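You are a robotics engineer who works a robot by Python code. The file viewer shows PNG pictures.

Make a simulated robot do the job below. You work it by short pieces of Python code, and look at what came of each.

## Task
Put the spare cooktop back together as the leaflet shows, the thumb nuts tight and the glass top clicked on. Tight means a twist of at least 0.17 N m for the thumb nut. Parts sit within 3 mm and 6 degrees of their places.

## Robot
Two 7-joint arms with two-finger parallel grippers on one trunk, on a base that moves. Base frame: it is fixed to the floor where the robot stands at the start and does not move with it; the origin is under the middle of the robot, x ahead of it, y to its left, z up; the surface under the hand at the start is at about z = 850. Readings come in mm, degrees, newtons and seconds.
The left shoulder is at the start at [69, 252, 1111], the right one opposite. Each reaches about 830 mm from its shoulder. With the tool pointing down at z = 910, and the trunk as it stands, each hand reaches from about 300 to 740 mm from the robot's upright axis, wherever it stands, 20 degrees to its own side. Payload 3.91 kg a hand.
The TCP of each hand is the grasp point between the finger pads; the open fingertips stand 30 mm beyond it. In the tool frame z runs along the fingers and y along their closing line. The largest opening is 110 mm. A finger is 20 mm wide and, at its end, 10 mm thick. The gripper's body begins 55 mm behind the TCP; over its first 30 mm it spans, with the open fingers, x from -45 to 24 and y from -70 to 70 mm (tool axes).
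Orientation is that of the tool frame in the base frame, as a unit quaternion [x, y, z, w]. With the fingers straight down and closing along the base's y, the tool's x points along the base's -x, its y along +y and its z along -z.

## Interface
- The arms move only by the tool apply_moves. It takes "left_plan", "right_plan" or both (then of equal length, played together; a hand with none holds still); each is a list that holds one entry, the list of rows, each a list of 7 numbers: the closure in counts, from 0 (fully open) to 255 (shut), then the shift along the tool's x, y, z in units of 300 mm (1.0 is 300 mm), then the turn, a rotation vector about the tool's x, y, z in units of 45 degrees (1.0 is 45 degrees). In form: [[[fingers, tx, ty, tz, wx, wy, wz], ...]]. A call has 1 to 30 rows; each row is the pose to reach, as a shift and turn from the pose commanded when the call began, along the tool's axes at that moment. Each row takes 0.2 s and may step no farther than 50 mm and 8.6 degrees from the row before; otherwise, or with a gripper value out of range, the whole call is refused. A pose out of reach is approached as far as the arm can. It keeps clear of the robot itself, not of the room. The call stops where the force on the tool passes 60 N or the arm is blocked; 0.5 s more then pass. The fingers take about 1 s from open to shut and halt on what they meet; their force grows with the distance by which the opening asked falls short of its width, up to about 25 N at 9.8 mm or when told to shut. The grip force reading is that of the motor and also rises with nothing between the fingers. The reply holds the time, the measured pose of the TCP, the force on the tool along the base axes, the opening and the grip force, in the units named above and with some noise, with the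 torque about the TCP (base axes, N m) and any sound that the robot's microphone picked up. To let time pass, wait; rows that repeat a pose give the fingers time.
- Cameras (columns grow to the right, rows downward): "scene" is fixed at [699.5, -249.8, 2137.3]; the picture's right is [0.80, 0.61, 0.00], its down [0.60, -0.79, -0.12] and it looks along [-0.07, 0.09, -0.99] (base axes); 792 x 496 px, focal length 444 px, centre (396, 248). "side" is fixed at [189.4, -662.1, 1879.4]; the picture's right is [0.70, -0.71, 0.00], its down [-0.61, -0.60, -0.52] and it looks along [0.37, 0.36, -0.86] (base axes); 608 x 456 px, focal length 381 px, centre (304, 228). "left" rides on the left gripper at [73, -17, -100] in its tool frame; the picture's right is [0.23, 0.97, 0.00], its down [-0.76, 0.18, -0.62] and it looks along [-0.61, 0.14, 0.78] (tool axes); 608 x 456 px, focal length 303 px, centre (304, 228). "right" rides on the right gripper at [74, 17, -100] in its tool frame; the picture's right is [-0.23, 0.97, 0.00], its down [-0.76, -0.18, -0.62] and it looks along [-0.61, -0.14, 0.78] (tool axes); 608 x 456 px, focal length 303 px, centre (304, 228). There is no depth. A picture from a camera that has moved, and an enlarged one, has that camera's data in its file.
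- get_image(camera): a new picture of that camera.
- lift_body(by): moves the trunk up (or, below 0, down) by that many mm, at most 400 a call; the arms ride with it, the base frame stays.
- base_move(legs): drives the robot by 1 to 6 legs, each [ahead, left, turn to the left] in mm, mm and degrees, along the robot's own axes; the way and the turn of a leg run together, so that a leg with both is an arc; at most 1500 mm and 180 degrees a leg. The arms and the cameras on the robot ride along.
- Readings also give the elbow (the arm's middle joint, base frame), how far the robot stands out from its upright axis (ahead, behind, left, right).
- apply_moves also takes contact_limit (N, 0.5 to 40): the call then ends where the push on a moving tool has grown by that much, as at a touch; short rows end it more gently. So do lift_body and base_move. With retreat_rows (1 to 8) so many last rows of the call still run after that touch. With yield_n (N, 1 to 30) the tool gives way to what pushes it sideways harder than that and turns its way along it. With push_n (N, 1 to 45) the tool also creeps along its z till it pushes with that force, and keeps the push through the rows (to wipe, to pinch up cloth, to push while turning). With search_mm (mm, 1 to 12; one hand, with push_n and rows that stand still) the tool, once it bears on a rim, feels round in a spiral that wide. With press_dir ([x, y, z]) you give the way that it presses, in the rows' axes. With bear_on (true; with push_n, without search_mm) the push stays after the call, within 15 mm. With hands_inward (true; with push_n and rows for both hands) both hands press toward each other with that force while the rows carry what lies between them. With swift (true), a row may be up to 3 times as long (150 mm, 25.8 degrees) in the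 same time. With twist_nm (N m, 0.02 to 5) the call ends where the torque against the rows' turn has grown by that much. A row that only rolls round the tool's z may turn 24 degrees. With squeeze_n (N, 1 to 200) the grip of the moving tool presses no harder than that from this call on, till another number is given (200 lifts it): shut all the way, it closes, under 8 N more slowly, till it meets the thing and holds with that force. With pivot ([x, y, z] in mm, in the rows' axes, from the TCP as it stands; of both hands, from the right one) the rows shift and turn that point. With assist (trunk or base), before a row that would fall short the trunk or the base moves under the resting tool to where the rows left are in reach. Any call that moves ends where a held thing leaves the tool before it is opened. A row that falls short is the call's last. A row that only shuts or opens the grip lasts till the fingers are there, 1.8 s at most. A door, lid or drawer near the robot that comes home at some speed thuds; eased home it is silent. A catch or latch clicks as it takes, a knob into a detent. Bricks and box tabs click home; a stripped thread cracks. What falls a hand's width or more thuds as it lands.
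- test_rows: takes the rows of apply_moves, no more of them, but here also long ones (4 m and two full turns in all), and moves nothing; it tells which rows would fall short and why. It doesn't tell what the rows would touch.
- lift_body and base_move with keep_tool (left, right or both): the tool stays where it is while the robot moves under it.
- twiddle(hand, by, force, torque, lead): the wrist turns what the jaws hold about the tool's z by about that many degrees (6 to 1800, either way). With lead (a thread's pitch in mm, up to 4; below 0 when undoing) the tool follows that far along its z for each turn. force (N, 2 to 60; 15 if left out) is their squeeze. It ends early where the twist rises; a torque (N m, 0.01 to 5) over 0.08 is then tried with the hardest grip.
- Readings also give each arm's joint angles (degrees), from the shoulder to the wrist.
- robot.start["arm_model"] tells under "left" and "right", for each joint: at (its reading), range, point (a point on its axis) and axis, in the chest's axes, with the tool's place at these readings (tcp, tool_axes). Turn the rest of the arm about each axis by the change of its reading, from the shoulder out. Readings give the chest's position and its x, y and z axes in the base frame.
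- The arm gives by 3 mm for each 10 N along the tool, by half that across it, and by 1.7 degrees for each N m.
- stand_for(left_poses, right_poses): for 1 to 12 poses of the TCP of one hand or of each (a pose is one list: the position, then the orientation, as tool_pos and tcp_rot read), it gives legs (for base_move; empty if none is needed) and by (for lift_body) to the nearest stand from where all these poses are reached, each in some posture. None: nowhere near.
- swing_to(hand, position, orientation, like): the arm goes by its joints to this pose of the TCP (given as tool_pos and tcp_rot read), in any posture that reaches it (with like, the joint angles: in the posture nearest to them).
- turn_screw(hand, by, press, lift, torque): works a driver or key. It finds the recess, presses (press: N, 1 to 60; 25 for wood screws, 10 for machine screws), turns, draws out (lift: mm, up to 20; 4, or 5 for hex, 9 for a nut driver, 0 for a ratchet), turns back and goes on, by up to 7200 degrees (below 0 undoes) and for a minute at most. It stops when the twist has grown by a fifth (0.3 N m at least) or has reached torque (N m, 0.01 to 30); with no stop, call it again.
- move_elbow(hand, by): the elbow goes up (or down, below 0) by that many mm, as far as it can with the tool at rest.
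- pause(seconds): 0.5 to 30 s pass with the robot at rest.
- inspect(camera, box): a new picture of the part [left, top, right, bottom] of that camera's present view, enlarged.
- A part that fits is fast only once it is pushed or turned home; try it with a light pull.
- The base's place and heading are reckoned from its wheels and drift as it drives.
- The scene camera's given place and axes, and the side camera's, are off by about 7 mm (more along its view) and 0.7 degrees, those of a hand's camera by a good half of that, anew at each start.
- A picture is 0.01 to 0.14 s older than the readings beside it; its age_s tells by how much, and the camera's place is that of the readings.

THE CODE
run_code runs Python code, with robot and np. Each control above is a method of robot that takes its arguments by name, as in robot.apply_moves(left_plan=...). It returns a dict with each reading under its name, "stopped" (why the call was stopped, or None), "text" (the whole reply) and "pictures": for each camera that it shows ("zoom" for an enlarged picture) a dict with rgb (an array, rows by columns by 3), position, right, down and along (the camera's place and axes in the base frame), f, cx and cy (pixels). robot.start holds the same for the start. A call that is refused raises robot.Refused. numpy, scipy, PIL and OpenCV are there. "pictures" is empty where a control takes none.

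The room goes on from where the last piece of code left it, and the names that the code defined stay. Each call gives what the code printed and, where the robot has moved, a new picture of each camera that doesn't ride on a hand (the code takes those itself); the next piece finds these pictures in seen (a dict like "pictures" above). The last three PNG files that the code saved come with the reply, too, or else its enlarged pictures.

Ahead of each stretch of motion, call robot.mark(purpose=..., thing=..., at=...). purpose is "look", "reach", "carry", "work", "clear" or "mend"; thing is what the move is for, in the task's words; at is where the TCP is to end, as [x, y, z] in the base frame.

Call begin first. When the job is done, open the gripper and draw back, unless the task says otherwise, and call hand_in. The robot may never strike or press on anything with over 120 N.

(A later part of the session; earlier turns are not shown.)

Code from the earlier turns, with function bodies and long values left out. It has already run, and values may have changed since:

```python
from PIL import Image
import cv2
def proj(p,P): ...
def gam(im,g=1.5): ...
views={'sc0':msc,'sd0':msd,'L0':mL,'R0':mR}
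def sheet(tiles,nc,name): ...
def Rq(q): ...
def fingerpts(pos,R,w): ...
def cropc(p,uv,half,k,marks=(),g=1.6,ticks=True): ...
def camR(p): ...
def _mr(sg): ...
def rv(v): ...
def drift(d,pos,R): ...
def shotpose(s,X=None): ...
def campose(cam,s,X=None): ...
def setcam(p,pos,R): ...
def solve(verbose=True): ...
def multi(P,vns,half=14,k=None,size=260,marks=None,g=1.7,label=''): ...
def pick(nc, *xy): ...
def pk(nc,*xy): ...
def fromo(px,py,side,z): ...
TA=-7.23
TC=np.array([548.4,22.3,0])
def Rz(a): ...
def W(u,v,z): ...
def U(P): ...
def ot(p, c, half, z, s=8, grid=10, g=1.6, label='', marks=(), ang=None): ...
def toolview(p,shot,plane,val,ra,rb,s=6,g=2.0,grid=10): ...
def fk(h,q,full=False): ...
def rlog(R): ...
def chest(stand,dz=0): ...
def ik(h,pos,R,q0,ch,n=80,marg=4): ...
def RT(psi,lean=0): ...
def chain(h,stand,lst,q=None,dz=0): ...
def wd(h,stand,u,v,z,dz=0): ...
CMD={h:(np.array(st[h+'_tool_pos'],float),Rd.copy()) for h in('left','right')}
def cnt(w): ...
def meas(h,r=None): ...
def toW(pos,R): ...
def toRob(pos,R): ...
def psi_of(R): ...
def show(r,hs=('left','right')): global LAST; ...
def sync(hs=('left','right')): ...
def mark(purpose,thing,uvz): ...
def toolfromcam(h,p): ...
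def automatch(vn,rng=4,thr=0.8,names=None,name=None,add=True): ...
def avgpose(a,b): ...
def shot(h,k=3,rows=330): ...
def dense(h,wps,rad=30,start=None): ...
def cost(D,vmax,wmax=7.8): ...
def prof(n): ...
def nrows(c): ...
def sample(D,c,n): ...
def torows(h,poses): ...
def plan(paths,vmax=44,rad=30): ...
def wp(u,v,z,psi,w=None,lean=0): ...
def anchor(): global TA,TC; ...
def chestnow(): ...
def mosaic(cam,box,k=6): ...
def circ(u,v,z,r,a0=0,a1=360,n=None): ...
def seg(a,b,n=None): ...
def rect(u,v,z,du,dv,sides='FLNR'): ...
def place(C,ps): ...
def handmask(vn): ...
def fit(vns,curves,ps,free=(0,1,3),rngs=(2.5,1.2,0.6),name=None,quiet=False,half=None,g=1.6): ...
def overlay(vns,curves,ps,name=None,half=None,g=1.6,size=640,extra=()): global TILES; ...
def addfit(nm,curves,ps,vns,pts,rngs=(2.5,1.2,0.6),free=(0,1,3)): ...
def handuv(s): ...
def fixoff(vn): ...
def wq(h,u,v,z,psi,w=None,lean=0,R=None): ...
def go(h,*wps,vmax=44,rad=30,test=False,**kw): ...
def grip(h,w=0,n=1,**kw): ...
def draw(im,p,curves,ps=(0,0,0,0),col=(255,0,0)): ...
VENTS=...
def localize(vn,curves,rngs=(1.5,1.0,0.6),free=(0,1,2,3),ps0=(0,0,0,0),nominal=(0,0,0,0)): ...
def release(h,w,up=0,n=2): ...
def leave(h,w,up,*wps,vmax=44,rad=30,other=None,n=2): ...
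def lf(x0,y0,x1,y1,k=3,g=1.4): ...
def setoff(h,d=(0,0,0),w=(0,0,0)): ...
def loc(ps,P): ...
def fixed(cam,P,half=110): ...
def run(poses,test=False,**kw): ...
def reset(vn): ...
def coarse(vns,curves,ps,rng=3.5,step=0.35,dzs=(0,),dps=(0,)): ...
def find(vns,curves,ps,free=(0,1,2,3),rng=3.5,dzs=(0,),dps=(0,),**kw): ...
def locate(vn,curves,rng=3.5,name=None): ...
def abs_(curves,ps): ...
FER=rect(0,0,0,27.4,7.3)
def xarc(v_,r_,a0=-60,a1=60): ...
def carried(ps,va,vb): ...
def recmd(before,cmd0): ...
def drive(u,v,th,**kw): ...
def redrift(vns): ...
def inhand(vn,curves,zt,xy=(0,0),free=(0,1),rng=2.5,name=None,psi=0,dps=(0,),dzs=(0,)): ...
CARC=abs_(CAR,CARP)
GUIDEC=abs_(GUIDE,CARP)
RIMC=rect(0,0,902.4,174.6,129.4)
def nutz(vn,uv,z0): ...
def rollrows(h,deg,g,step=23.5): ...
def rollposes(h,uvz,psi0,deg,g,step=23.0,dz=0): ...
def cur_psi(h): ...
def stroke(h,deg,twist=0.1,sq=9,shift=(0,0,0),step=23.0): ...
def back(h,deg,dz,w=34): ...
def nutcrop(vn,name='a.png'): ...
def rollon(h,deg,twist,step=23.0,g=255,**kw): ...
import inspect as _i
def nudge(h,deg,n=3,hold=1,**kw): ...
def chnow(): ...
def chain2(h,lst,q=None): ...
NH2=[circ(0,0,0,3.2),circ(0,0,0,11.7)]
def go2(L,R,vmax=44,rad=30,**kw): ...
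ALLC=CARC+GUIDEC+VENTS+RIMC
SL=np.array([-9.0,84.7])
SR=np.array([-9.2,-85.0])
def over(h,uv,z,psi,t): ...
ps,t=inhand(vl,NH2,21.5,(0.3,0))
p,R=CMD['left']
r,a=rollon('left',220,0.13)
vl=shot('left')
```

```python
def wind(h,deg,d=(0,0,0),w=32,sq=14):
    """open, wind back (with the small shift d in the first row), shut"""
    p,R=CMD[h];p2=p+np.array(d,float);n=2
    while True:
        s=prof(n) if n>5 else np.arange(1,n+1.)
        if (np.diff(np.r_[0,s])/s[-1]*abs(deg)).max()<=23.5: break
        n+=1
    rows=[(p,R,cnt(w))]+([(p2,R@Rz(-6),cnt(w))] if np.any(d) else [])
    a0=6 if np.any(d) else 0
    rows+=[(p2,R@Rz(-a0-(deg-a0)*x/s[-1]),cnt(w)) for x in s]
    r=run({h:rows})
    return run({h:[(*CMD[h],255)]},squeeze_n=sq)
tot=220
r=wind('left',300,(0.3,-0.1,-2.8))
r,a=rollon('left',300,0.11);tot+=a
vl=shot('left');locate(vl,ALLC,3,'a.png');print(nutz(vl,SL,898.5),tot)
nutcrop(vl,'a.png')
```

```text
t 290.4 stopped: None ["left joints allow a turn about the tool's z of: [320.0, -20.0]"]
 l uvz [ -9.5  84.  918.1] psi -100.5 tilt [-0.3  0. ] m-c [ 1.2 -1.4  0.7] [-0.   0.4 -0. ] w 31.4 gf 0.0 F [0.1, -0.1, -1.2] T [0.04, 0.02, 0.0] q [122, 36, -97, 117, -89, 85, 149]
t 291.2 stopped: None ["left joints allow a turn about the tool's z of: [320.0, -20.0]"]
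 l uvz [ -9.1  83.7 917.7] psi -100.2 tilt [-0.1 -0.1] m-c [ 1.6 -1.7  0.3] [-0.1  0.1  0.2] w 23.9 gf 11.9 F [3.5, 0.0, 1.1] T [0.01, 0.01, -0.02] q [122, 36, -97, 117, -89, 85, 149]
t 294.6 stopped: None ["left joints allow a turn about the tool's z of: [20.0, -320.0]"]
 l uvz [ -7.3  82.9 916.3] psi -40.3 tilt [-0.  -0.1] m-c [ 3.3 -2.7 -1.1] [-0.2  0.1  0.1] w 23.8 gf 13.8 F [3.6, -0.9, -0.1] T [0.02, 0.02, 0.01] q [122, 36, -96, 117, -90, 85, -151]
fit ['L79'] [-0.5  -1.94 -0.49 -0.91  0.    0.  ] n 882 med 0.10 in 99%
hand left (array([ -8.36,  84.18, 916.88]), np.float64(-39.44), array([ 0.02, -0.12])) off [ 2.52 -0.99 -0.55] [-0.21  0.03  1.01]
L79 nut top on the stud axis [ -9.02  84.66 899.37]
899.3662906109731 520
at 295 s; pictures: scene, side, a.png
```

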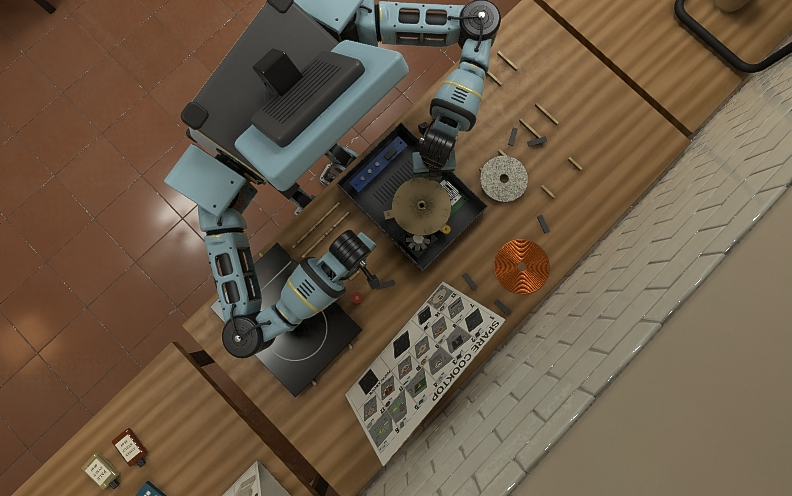

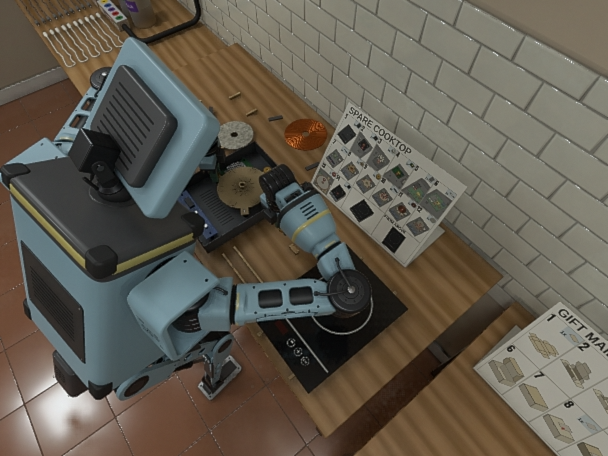

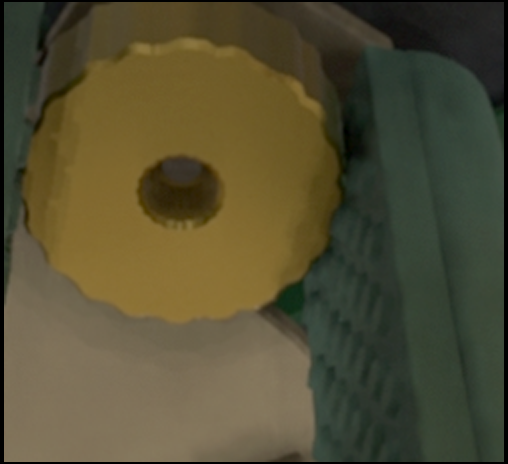

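```python
print(nutz('L78',SL,899))
T=[views['L78']['rgb'][450:680,760:1020],views['L79']['rgb'][450:680,760:1020]]
for i in range(4):
    r=wind('left',300,(0.6,0,0) if i==0 else (0,0,0))
    r,a=rollon('left',300,0.11);tot+=a
    vl=shot('left');locate(vl,ALLC,3);print(nutz(vl,SL,898),tot);T.append(views[vl]['rgb'][450:680,760:1020])
    if r['stopped']: break
sheet([cv2.resize(gam(x,1.5),None,fx=1.5,fy=1.5,interpolation=cv2.INTER_CUBIC) for x in T],3,'a.png')
```

```text
L78 nut top on the stud axis [ -9.02  84.66 900.59]
900.5883998074601
t 298.6 stopped: None ["left joints allow a turn about the tool's z of: [320.0, -20.0]"]
 l uvz [ -8.3  83.3 917.2] psi -100.2 tilt [-0.  -0.2] m-c [ 1.8 -2.2 -0.2] [-0.2  0.1  0.2] w 31.8 gf 0.0 F [-0.4, -0.3, -0.2] T [-0.01, -0.01, 0.0] q [124, 36, -97, 118, -88, 84, 149]
t 299.5 stopped: None ["left joints allow a turn about the tool's z of: [320.0, -20.0]"]
 l uvz [ -8.1  83.4 917.3] psi -100.5 tilt [ 0.1 -0.1] m-c [ 2.  -2.2 -0.1] [-0.2 -0.  -0. ] w 23.8 gf 12.7 F [-0.1, -0.5, 0.0] T [-0.01, 0.0, 0.05] q [123, 36, -97, 118, -88, 84, 149]
t 302.9 stopped: None ["left joints allow a turn about the tool's z of: [20.0, -320.0]"]
 l uvz [ -8.8  83.  915.3] psi -40.7 tilt [0.  0.1] m-c [ 1.2 -2.5 -2.1] [ 0.   0.  -0.2] w 23.8 gf 12.3 F [2.2, -1.9, 0.4] T [0.03, 0.03, 0.02] q [121, 36, -96, 117, -90, 86, -151]
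fit ['L80'] [-1.75 -1.75 -0.31 -1.02  0.    0.  ] n 875 med 0.09 in 99%
hand left (array([ -8.47,  84.12, 916.23]), np.float64(-39.68), array([-0.03,  0.11])) off [ 1.81 -1.12 -1.2 ] [0.03 0.07 0.77]
L80 nut top on the stud axis [ -9.07  84.58 898.46]
898.4606570130177 820
t 306.8 stopped: None ["left joints allow a turn about the tool's z of: [320.0, -20.0]"]
 l uvz [ -8.2  83.  915. ] psi -100.1 tilt [-0.4 -0.1] m-c [ 1.8 -2.5 -2.4] [-0.1  0.5  0.4] w 31.7 gf 0.1 F [0.7, 0.7, 0.8] T [0.05, 0.01, -0.01] q [122, 36, -97, 117, -89, 84, 149]
t 307.6 stopped: None ["left joints allow a turn about the tool's z of: [320.0, -20.0]"]
 l uvz [ -8.8  83.2 917.9] psi -100.6 tilt [-0.3  0. ] m-c [ 1.2 -2.3  0.5] [-0.   0.4 -0.2] w 23.7 gf 12.3 F [0.8, 0.4, -1.0] T [0.02, 0.03, -0.04] q [122, 36, -97, 117, -89, 84, 149]
t 311.0 stopped: None ["left joints allow a turn about the tool's z of: [20.0, -320.0]"]
 l uvz [ -7.9  82.6 916.7] psi -40.7 tilt [-0.1  0.1] m-c [ 2.1 -3.  -0.7] [ 0.1  0.1 -0.2] w 23.5 gf 12.2 F [1.0, -2.3, 0.1] T [-0.07, 0.0, 0.02] q [120, 36, -96, 117, -90, 86, -151]
fit ['L81'] [-1.31 -1.88  0.47 -0.94  0.    0.  ] n 871 med 0.10 in 98%
hand left (array([ -8.3 ,  84.04, 916.09]), np.float64(-39.78), array([-0.12,  0.14])) off [ 1.98 -1.2  -1.33] [0.06 0.17 0.67]
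L81 nut top on the stud axis [ -9.03  84.64 897.82]
897.8182738836273 1120
t 314.8 stopped: None ["left joints allow a turn about the tool's z of: [320.0, -20.0]"]
 l uvz [ -8.6  84.3 917.5] psi -100.3 tilt [-0.3  0. ] m-c [ 1.6 -1.2  0.1] [-0.   0.4  0.1] w 31.9 gf 0.1 F [0.5, 0.1, -0.3] T [0.01, -0.01, -0.03] q [123, 36, -98, 117, -89, 84, 149]
t 315.7 stopped: None ["left joints allow a turn about the tool's z of: [320.0, -20.0]"]
 l uvz [ -8.5  84.3 917.6] psi -100.3 tilt [-0.2 -0.1] m-c [ 1.7 -1.2  0.2] [-0.1  0.3  0.1] w 23.7 gf 12.1 F [-0.2, 0.4, 3.6] T [0.0, 0.02, 0.0] q [123, 36, -98, 117, -89, 84, 149]
t 319.1 stopped: None ["left joints allow a turn about the tool's z of: [20.0, -320.0]"]
 l uvz [ -9.2  83.8 917.2] psi -40.5 tilt [-0.2  0.1] m-c [ 0.9 -1.6 -0.2] [ 0.   0.3 -0. ] w 23.8 gf 11.9 F [-0.8, -0.4, -0.5] T [0.0, 0.01, 0.05] q [121, 36, -96, 117, -90, 86, -151]
fit ['L82'] [-2.22 -1.49 -0.17 -1.17  0.    0.  ] n 867 med 0.10 in 98%
hand left (array([ -8.51,  84.31, 916.71]), np.float64(-39.38), array([-0.25,  0.13])) off [ 1.77 -0.93 -0.72] [0.05 0.29 1.07]
L82 nut top on the stud axis [ -9.15  84.43 897.73]
897.7288235201071 1420
t 322.9 stopped: None ["left joints allow a turn about the tool's z of: [320.0, -20.0]"]
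 l uvz [ -8.9  83.5 917.3] psi -100.2 tilt [-0.1  0.1] m-c [ 1.2 -1.9 -0.1] [0.  0.1 0.2] w 31.8 gf 0.0 F [-0.1, -0.5, 0.5] T [0.04, 0.04, 0.0] q [124, 36, -97, 117, -88, 84, 149]
t 323.8 stopped: None ["left joints allow a turn about the tool's z of: [320.0, -20.0]"]
 l uvz [ -9.4  83.5 917.2] psi -100.2 tilt [-0.2  0.1] m-c [ 0.7 -1.9 -0.2] [0.  0.3 0.2] w 23.8 gf 13.1 F [-1.0, 0.6, 0.3] T [-0.02, -0.01, 0.03] q [124, 36, -97, 117, -88, 84, 149]
t 325.5 stopped: stopped in row 4 (left hand): the torque grew by the amount asked; the commanded pose is now the measured one ["left joints allow a turn about the tool's z of: [270.0, -70.0]", 'stopped in row 4 (left hand): the torque grew by the amount asked; the commanded pose is now the measured one']
 l uvz [ -9.3  83.4 916.8] psi -150.1 tilt [-0.2  0.3] m-c [ 0.8 -2.  -0.6] [   0.     0.5 -109.6] w 23.7 gf 12.6 F [0.3, -0.1, 0.6] T [-0.01, -0.01, -0.07] q [122, 36, -96, 117, -89, 85, 100]
rolled 49.8
fit ['L83'] [-0.54 -0.5   0.81 -0.45  0.    0.  ] n 551 med 0.10 in 92%
hand left (array([ -9.12,  83.99, 916.09]), np.float64(-149.61), array([-0.15,  0.25])) off [ 1.16 -1.25 -1.34] [0.17 0.2  0.67]
L83 nut top on the stud axis [ -8.64  84.28 896.68]
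896.678496785063 1469.836604665938
at 326 s; pictures: scene, side, a.png
```

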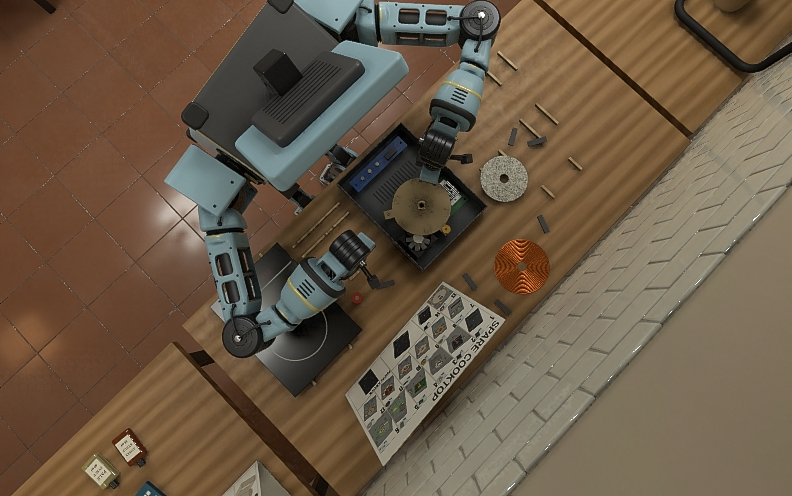

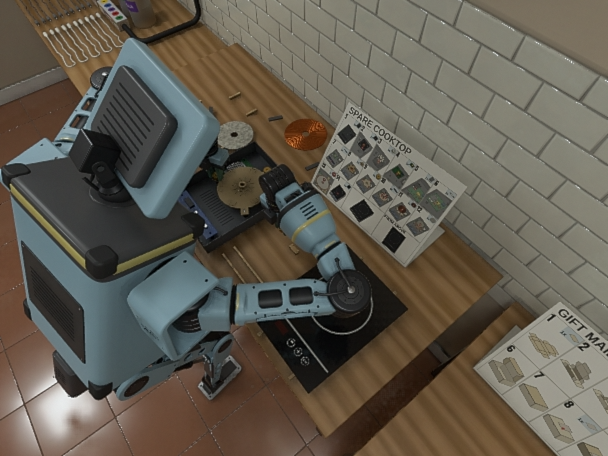

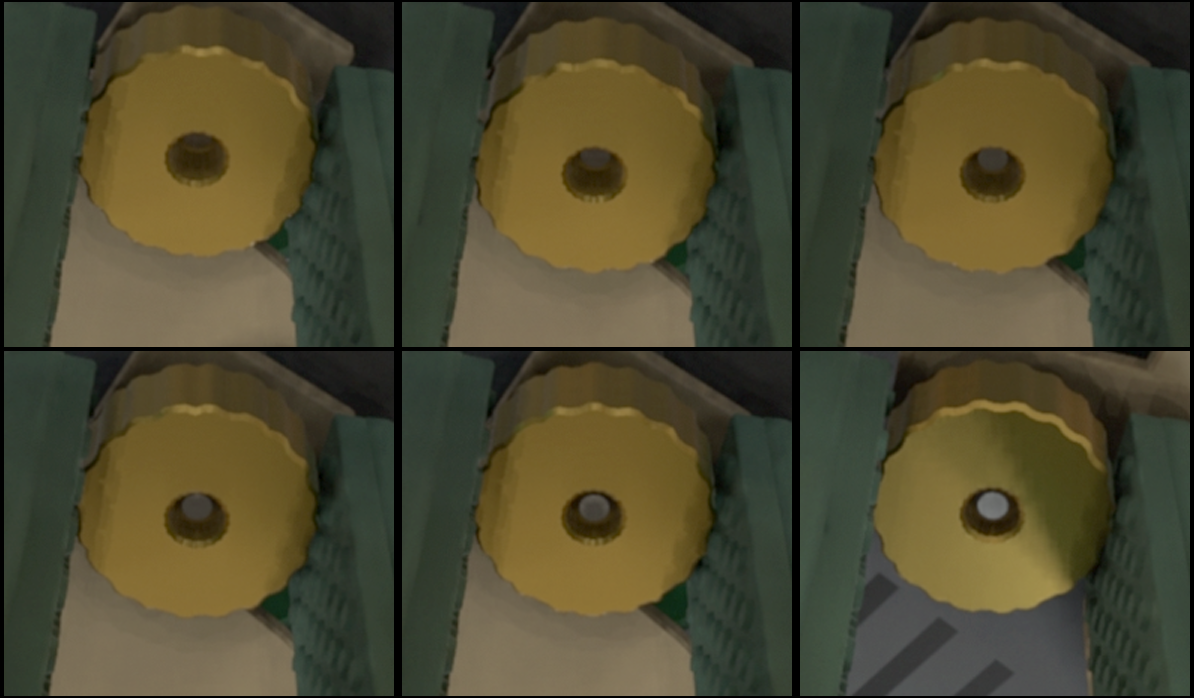

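```python
def crop2(vs,name='a.png'):
    sheet([cv2.resize(gam(views[x]['rgb'][450:700,(760 if x[0]=='L' else 795):(1020 if x[0]=='L' else 1055)],1.5),None,fx=1.7,fy=1.7,interpolation=cv2.INTER_CUBIC) for x in vs],len(vs),name)
va=vl
r=run({'left':[(*CMD['left'],255)]},squeeze_n=200)
r=nudge('left',24,6,0,twist_nm=0.33)
vb=shot('left');crop2([va,vb])
```

```text
t 326.0 stopped: None ["left joints allow a turn about the tool's z of: [270.0, -70.0]"]
 l uvz [ -9.3  83.4 916.8] psi -150.1 tilt [-0.2  0.3] m-c [ 0.8 -2.  -0.6] [0.2 0.2 0.2] w 23.7 gf 24.6 F [0.0, 0.3, 1.2] T [-0.03, 0.01, 0.0] q [122, 36, -96, 117, -89, 85, 100]
t 327.6 stopped: None ["left joints allow a turn about the tool's z of: [240.0, -90.0]"]
 l uvz [ -9.4  83.6 916.8] psi -173.7 tilt [-0.2  0.3] m-c [ 0.7 -1.8 -0.6] [0.3 0.2 0.6] w 23.8 gf 24.4 F [-0.7, -0.4, 0.3] T [-0.05, 0.0, 0.15] q [123, 36, -97, 118, -89, 85, 76]
at 328 s; pictures: scene, side, a.png
```

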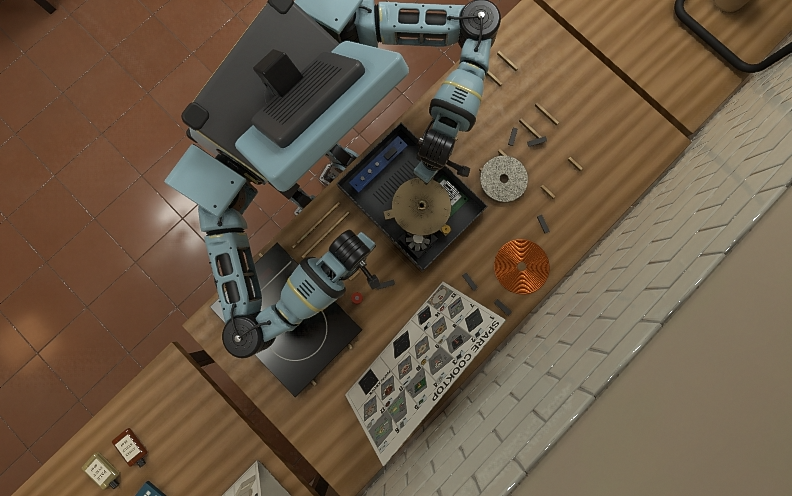

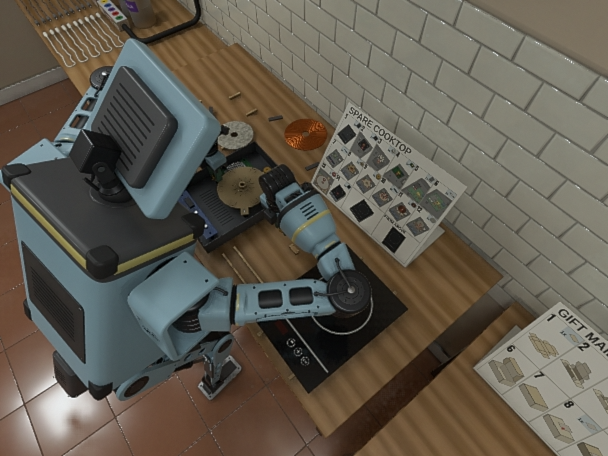

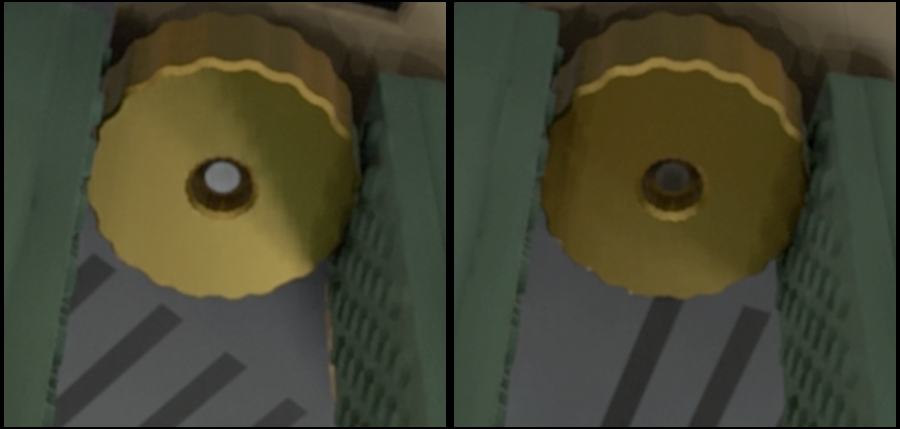

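```python
r=nudge('left',22,5,0,twist_nm=0.18)
vc=shot('left');crop2([vb,vc])
```

```text
t 329.1 stopped: None ["left joints allow a turn about the tool's z of: [220.0, -120.0]"]
 l uvz [ -9.4  83.8 916.8] psi 164.5 tilt [0.  0.3] m-c [ 0.7 -1.6 -0.6] [ 0.3 -0.   0.8] w 23.8 gf 24.6 F [0.3, -0.3, -0.2] T [-0.01, 0.0, 0.12] q [122, 36, -96, 118, -89, 86, 54]
at 329 s; pictures: scene, side, a.png
```

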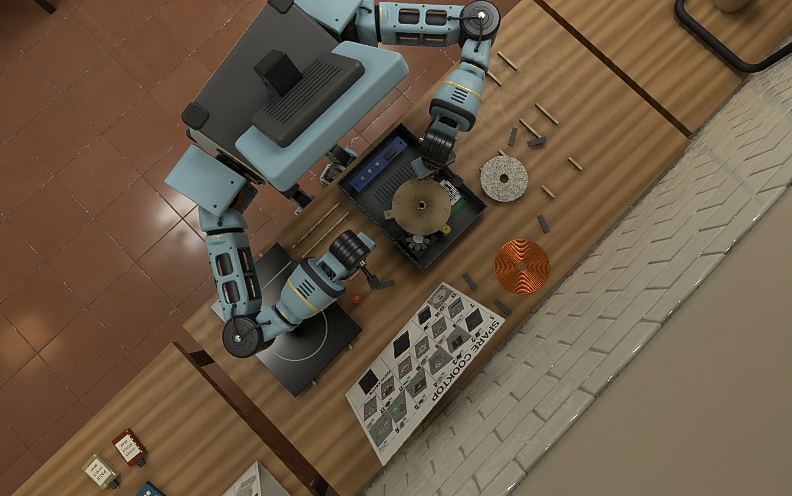

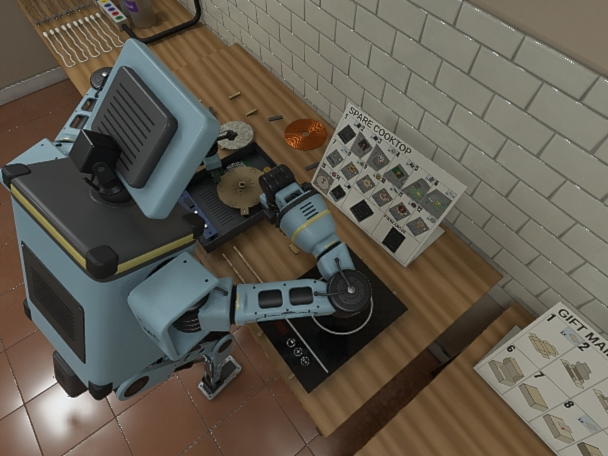

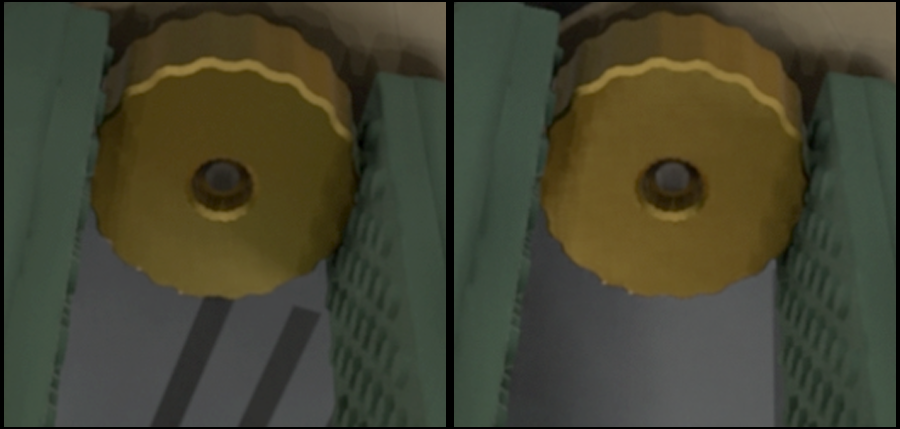

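```python
r=robot.pause(seconds=0.5);print(r['left_torque'],r['left_ft_force'],r['right_torque'])
for v in (va,vb,vc):
    locate(v,ALLC,3)
Image.fromarray(gam(views[vc]['rgb'],1.4)).resize((1216,660)).save('a.png')
# lobe phase of the nut against the hand
def lobes(vn,z=896.5,uv=None):
    f=find(vn,NH2,(*uv,z,0),free=(0,1),rng=3,quiet=True);p=views[vn];th=np.radians(np.arange(0,360,1.0));rr=np.arange(10,14,0.05)
    P=np.stack([f[0]+np.outer(np.cos(th),rr),f[1]+np.outer(np.sin(th),rr),np.full((360,len(rr)),z)],-1)@Rz(TA).T+TC
    q=proj(p,P).astype(np.float32)-0.5;return cv2.remap(p['rgb'],q[...,0],q[...,1],cv2.INTER_CUBIC)
sheet([cv2.resize(gam(lobes(v,uv=SL),1.6).transpose(1,0,2),(1440,160)) for v in (va,vb,vc)],1,'b.png')
```

```text
[0.03, -0.03, 0.03] [0.2, 0.9, 0.8] [-0.01, 0.02, 0.0]
fit ['L83'] [-0.54 -0.5   0.81 -0.45  0.    0.  ] n 551 med 0.10 in 92%
hand left (array([ -9.12,  83.99, 916.09]), np.float64(-149.61), array([-0.15,  0.25])) off [ 1.16 -1.25 -1.34] [0.17 0.2  0.67]
fit ['L84'] [-1.22 -0.82 -0.61 -0.62  0.    0.  ] n 655 med 0.13 in 90%
hand left (array([ -9.25,  84.28, 916.35]), np.float64(-172.98), array([-0.09,  0.33])) off [ 1.04 -0.96 -1.08] [0.24 0.13 1.31]
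fit ['L85'] [-0.7  -0.9  -0.66 -0.46  0.    0.  ] n 705 med 0.14 in 92%
hand left (array([ -8.97,  84.49, 916.56]), np.float64(164.93), array([-0.03,  0.32])) off [ 1.32 -0.75 -0.86] [0.23 0.07 1.22]
at 330 s; pictures: scene, side, a.png, b.png
```

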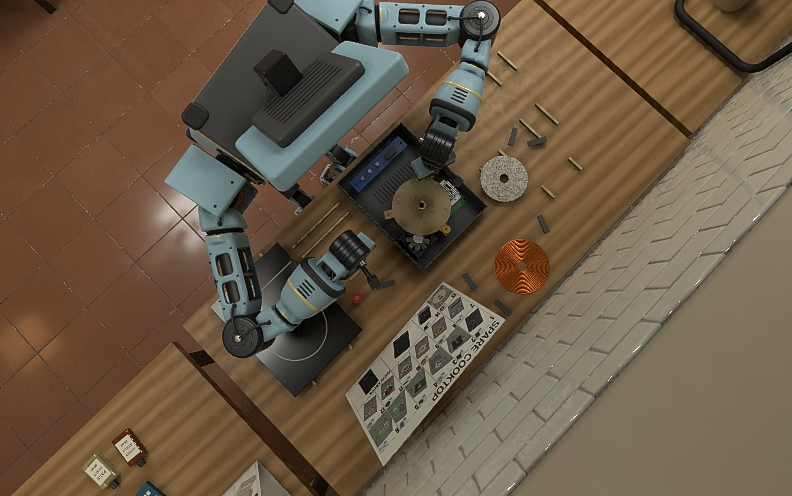

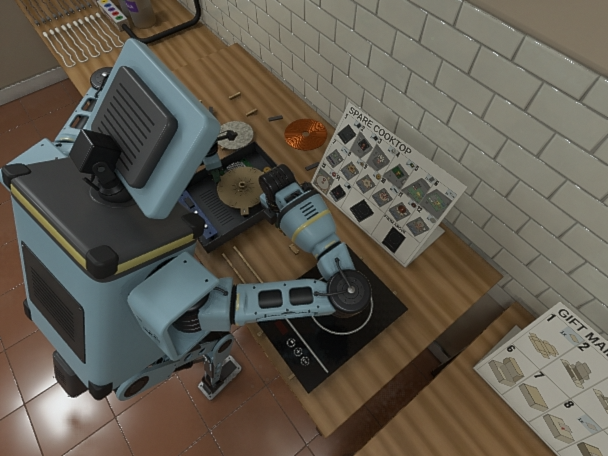

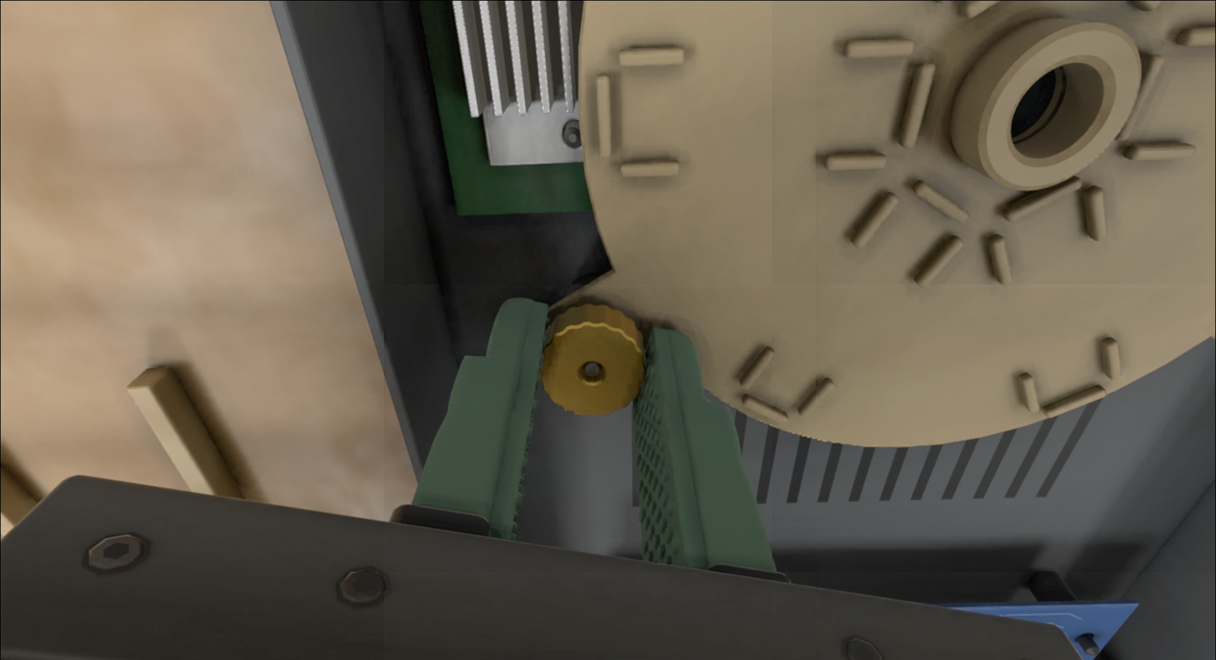

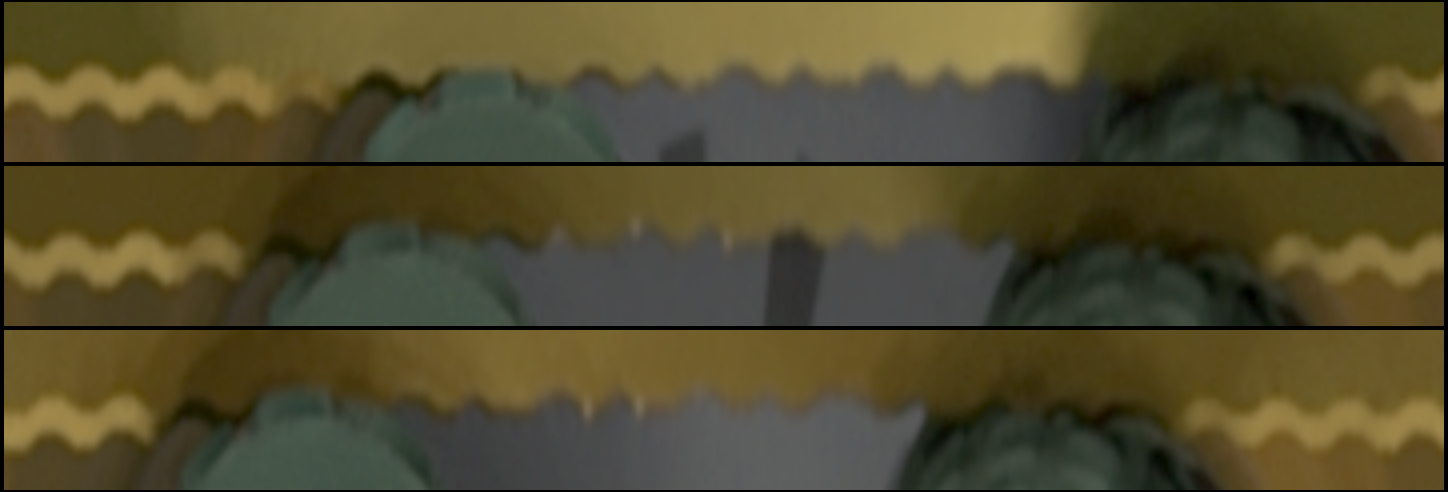

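```python
m0=psi_of(meas('left')[1])
r=nudge('left',40,12,0,twist_nm=0.24)
print('rolled',(m0-psi_of(meas('left')[1]))%360)
if r['stopped']: CMD['left']=(CMD['left'][0],CMD['left'][1]);print(r['stopped'])
vd=shot('left');crop2([vc,vd])
```

```text
t 333.8 stopped: None ["left joints allow a turn about the tool's z of: [180.0, -160.0]"]
 l uvz [ -9.5  84.5 917.7] psi 124.5 tilt [-0.1  0.2] m-c [ 0.7 -0.9  0.3] [0.1 0.1 0.8] w 23.8 gf 24.7 F [1.6, 1.6, -1.0] T [-0.01, -0.01, 0.24] q [122, 36, -96, 118, -89, 86, 14]
rolled 39.98716746930586
at 334 s; pictures: scene, side, a.png
```

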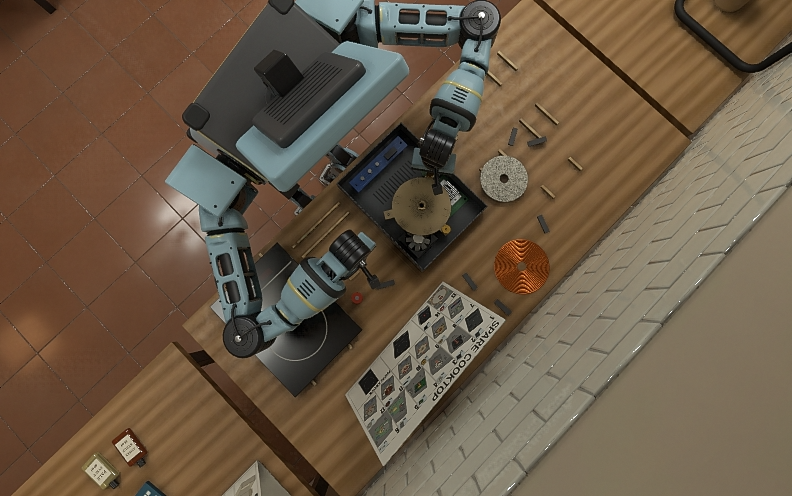

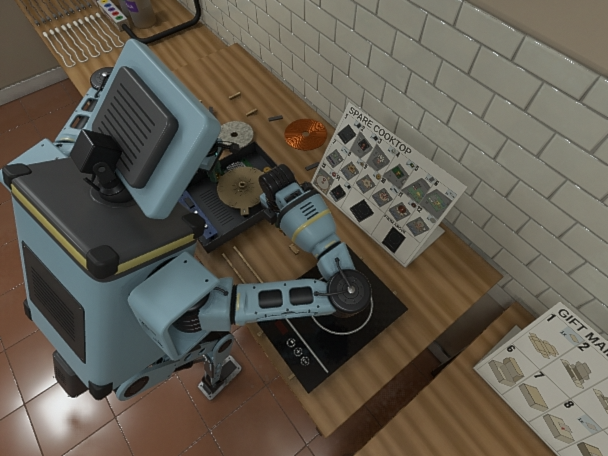

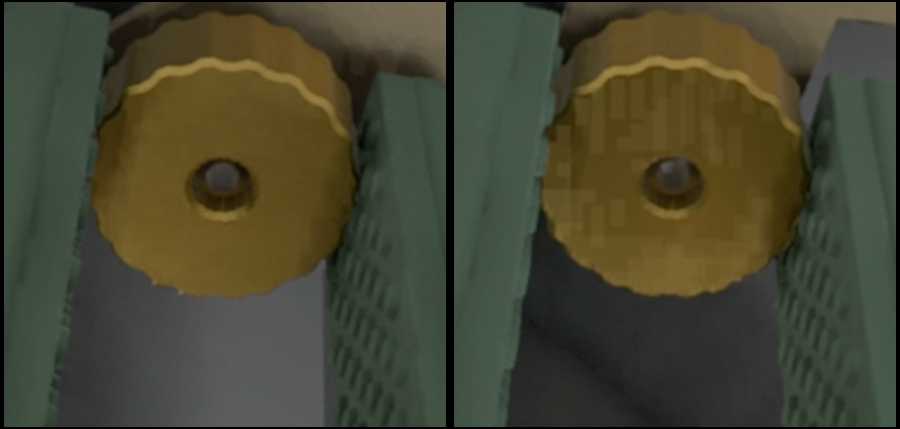

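```python
r=nudge('left',12,3,0,twist_nm=0.35)
ve=shot('left');crop2([vd,ve])
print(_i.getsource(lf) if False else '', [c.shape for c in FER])
print(FER[0][:2],FER[1][:2])
```

```text
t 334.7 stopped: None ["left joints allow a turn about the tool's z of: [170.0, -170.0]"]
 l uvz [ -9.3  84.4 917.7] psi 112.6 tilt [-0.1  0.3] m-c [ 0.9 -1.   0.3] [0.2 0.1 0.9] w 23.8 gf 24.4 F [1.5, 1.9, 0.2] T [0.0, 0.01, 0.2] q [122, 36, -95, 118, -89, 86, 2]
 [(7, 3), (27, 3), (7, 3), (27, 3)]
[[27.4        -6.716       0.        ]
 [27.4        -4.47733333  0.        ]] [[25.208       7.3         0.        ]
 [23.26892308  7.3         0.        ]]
at 335 s; pictures: scene, side, a.png
```

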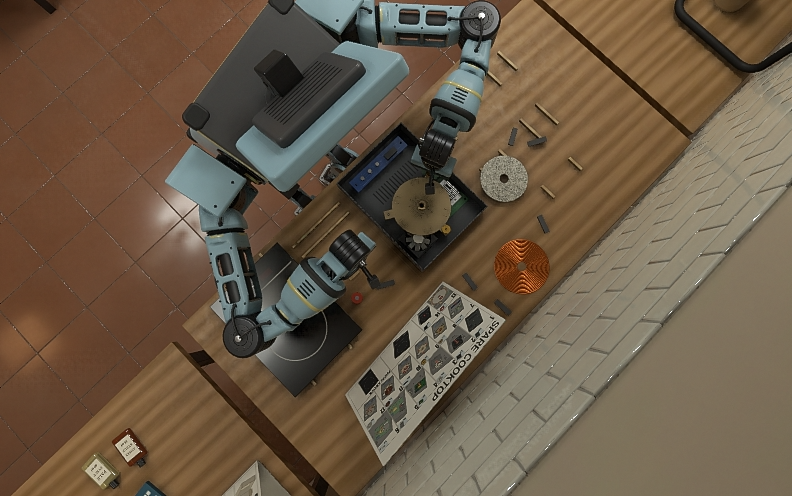

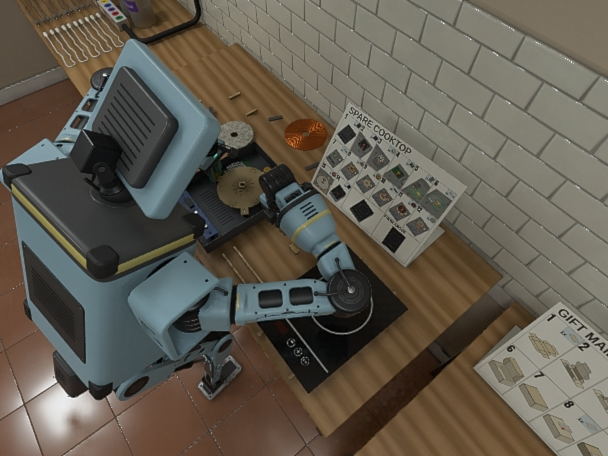

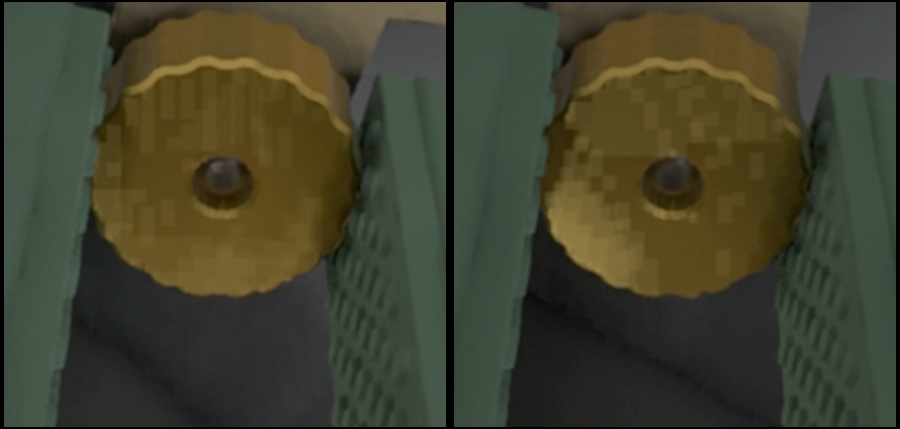

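```python
m0=psi_of(meas('left')[1]);c0=CMD['left']
r=nudge('left',45,9,0,twist_nm=0.26)
a=(m0-psi_of(meas('left')[1]))%360;print('rolled',a)
if r['stopped']: CMD['left']=(c0[0],c0[1]@Rz(a))
vf=shot('left');crop2([ve,vf])
```

```text
t 336.8 stopped: None ["left joints allow a turn about the tool's z of: [120.0, -210.0]"]
 l uvz [ -9.   84.1 917.6] psi 67.6 tilt [-0.1  0.1] m-c [ 1.2 -1.3  0.2] [0.  0.1 0.9] w 23.6 gf 24.5 F [1.8, 1.8, -0.2] T [0.02, -0.09, 0.21] q [121, 36, -96, 117, -90, 86, -43]
rolled 45.01756772365968
at 337 s; pictures: scene, side, a.png
```

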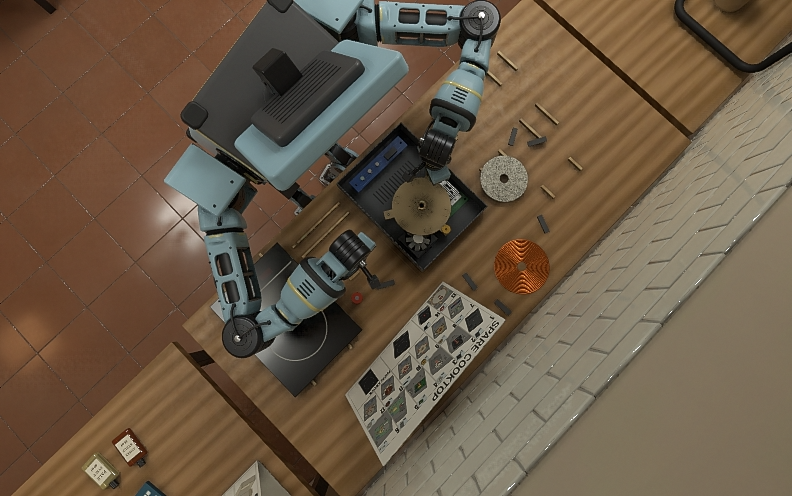

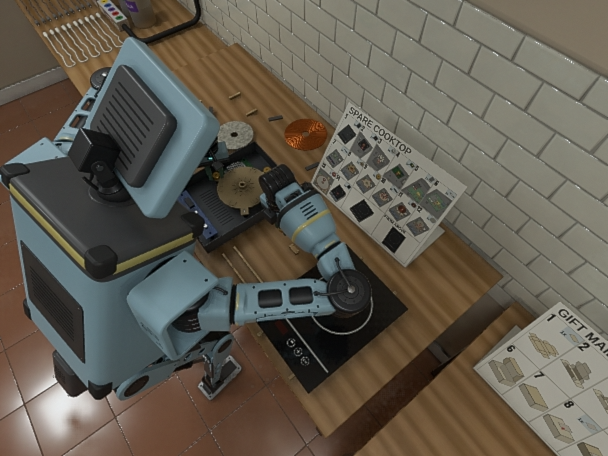

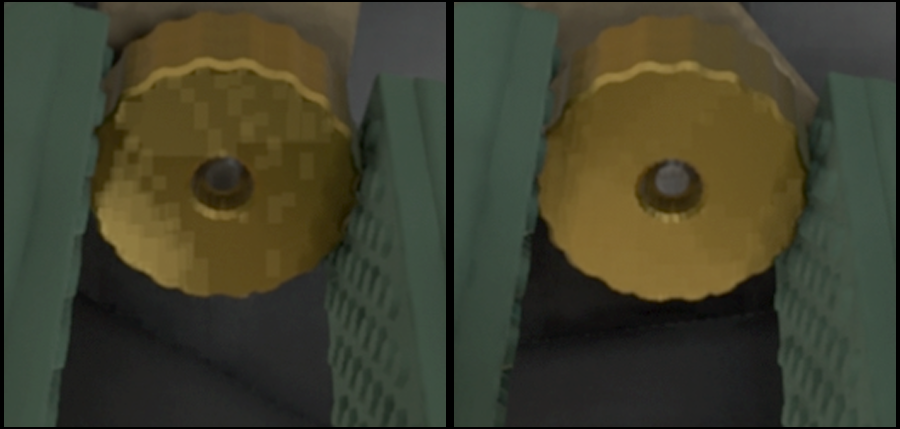

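```python
mark('carry','thumb nut',(-9.2,-85,935))
setoff('left',(1.3,-1.5,-1.5),(0,0.1,0));setoff('right',(0,-1,0.8))
r=leave('left',34,0,(-9,88,965,70),(75,335,965,115),(81.7,351.5,918,117.7,26),other=('right',[(-5,-100,965,240),(-9.2,-85,950,250),(-9.2,-85,935,250)]))
vr=shot('right');locate(vr,ALLC,3.5,'a.png');ps,t=inhand(vr,NH2,20.6,(-0.3,-0.2))
vl=shot('left');Image.fromarray(gam(views[vl]['rgb'],1.4)).resize((1216,660)).save('b.png');Image.open('a.png').resize((1216,660)).save('a.png')
```

```text
t 340.1 stopped: None ["left joints allow a turn about the tool's z of: [120.0, -210.0]", "right joints allow a turn about the tool's z of: [320.0, -20.0]"]
 l uvz [ 78.8 352.5 919.7] psi 117.9 tilt [-0.2 -0. ] m-c [-1.7 -0.3  0.2] [-0.   0.3  0.2] w 25.6 gf 0.0 F [-0.1, -0.4, -0.2] T [0.0, 0.01, -0.01] q [122, 53, -96, 83, -88, 87, -44]
 r uvz [ -9.8 -85.5 933.9] psi -110.0 tilt [ 0.6 -0.2] m-c [-0.8 -1.4 -0.3] [-0.3 -0.6  0. ] w 23.8 gf 25.3 F [-0.2, 0.3, -0.6] T [0.04, -0.01, -0.02] q [114, 21, -84, 116, 87, -96, -144]
fit ['R89'] [-0.94 -0.89 -0.21 -0.36  0.    0.  ] n 697 med 0.12 in 96%
hand right (array([ -8.39, -84.34, 933.37]), np.float64(-109.54), array([ 0.67, -0.12])) off [ 0.81 -0.34 -0.83] [-0.12 -0.67  0.46]
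fit ['R89'] [ -8.43 -84.68 912.77   0.     0.     0.  ] n 44 med 0.08 in 98%
in tool [-0.38 -0.16 20.6 ]
at 340 s; pictures: scene, side, b.png, a.png
```

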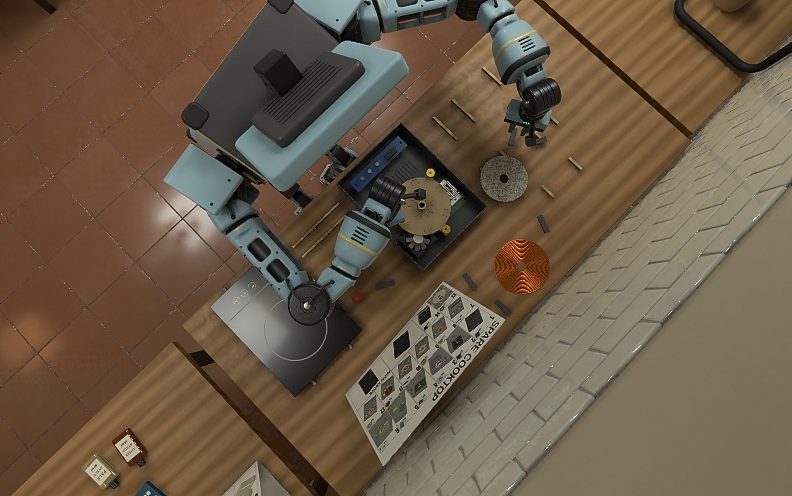

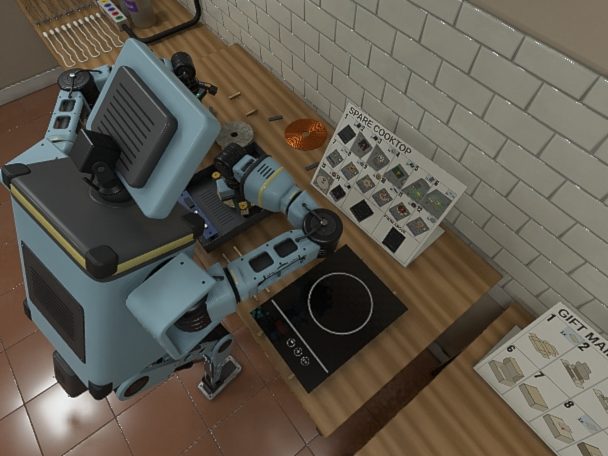

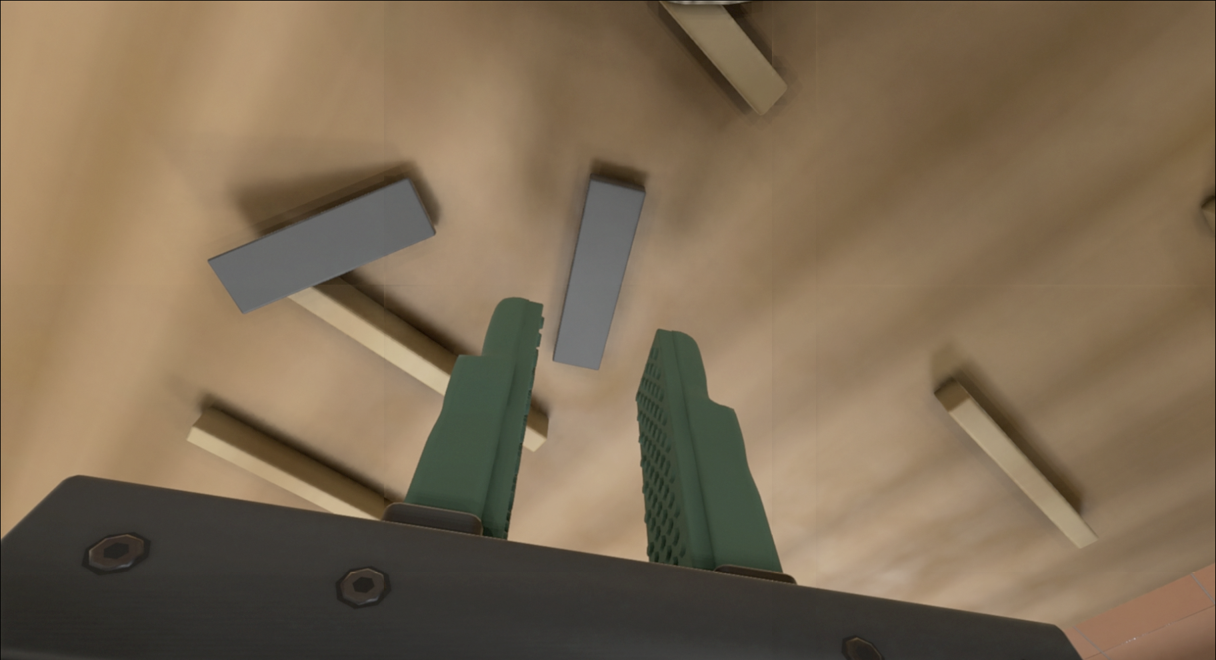

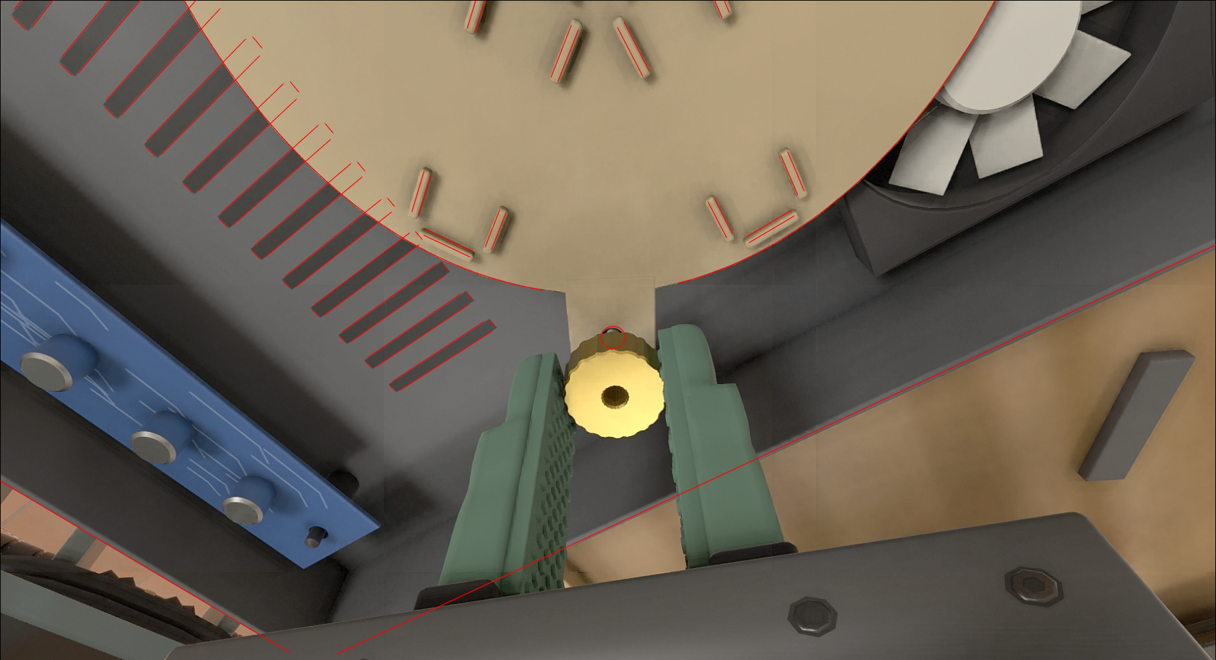

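```python
vL0=vl
mark('carry','thumb nut',(-9.2,-85,920))
r=go('right',over('right',SR,931,250,t),over('right',SR,917.0,250,t),vmax=5,rad=1,contact_limit=4)
vr=shot('right');locate(vr,ALLC,3.5,'a.png');ps,t2=inhand(vr,NH2,20.6,(-0.3,-0.2));Image.open('a.png').resize((912,495)).save('a.png')
```

```text
t 341.8 stopped: stopped in row 6 (right hand): the force on the tool changed by as much as was asked; the commanded pose now lies on the row's line, as far along as the tool got ["right joints allow a turn about the tool's z of: [320.0, -20.0]", "stopped in row 6 (right hand): the force on the tool changed by as much as was asked; the commanded pose now lies on the row's line, as far along as the tool got"]
 r uvz [ -9.6 -86.6 919.1] psi -110.6 tilt [-0.  -0.2] m-c [-0.1 -2.3  1.3] [-0.4 -0.6 -0.1] w 23.8 gf 24.7 F [-0.4, 0.4, 0.2] T [-0.04, 0.01, -0.02] q [112, 22, -85, 116, 86, -96, -144]
fit ['R91'] [-0.56 -1.32 -0.27 -0.64  0.    0.  ] n 674 med 0.11 in 96%
hand right (array([ -8.86, -85.11, 919.31]), np.float64(-109.87), array([-0.09, -0.16])) off [ 0.86 -0.74  0.21] [-0.28 -0.57  0.59]
fit ['R91'] [ -9.2  -85.42 898.71   0.     0.     0.  ] n 45 med 0.08 in 98%
in tool [-0.34 -0.2  20.6 ]
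at 342 s; pictures: scene, side, a.png
```

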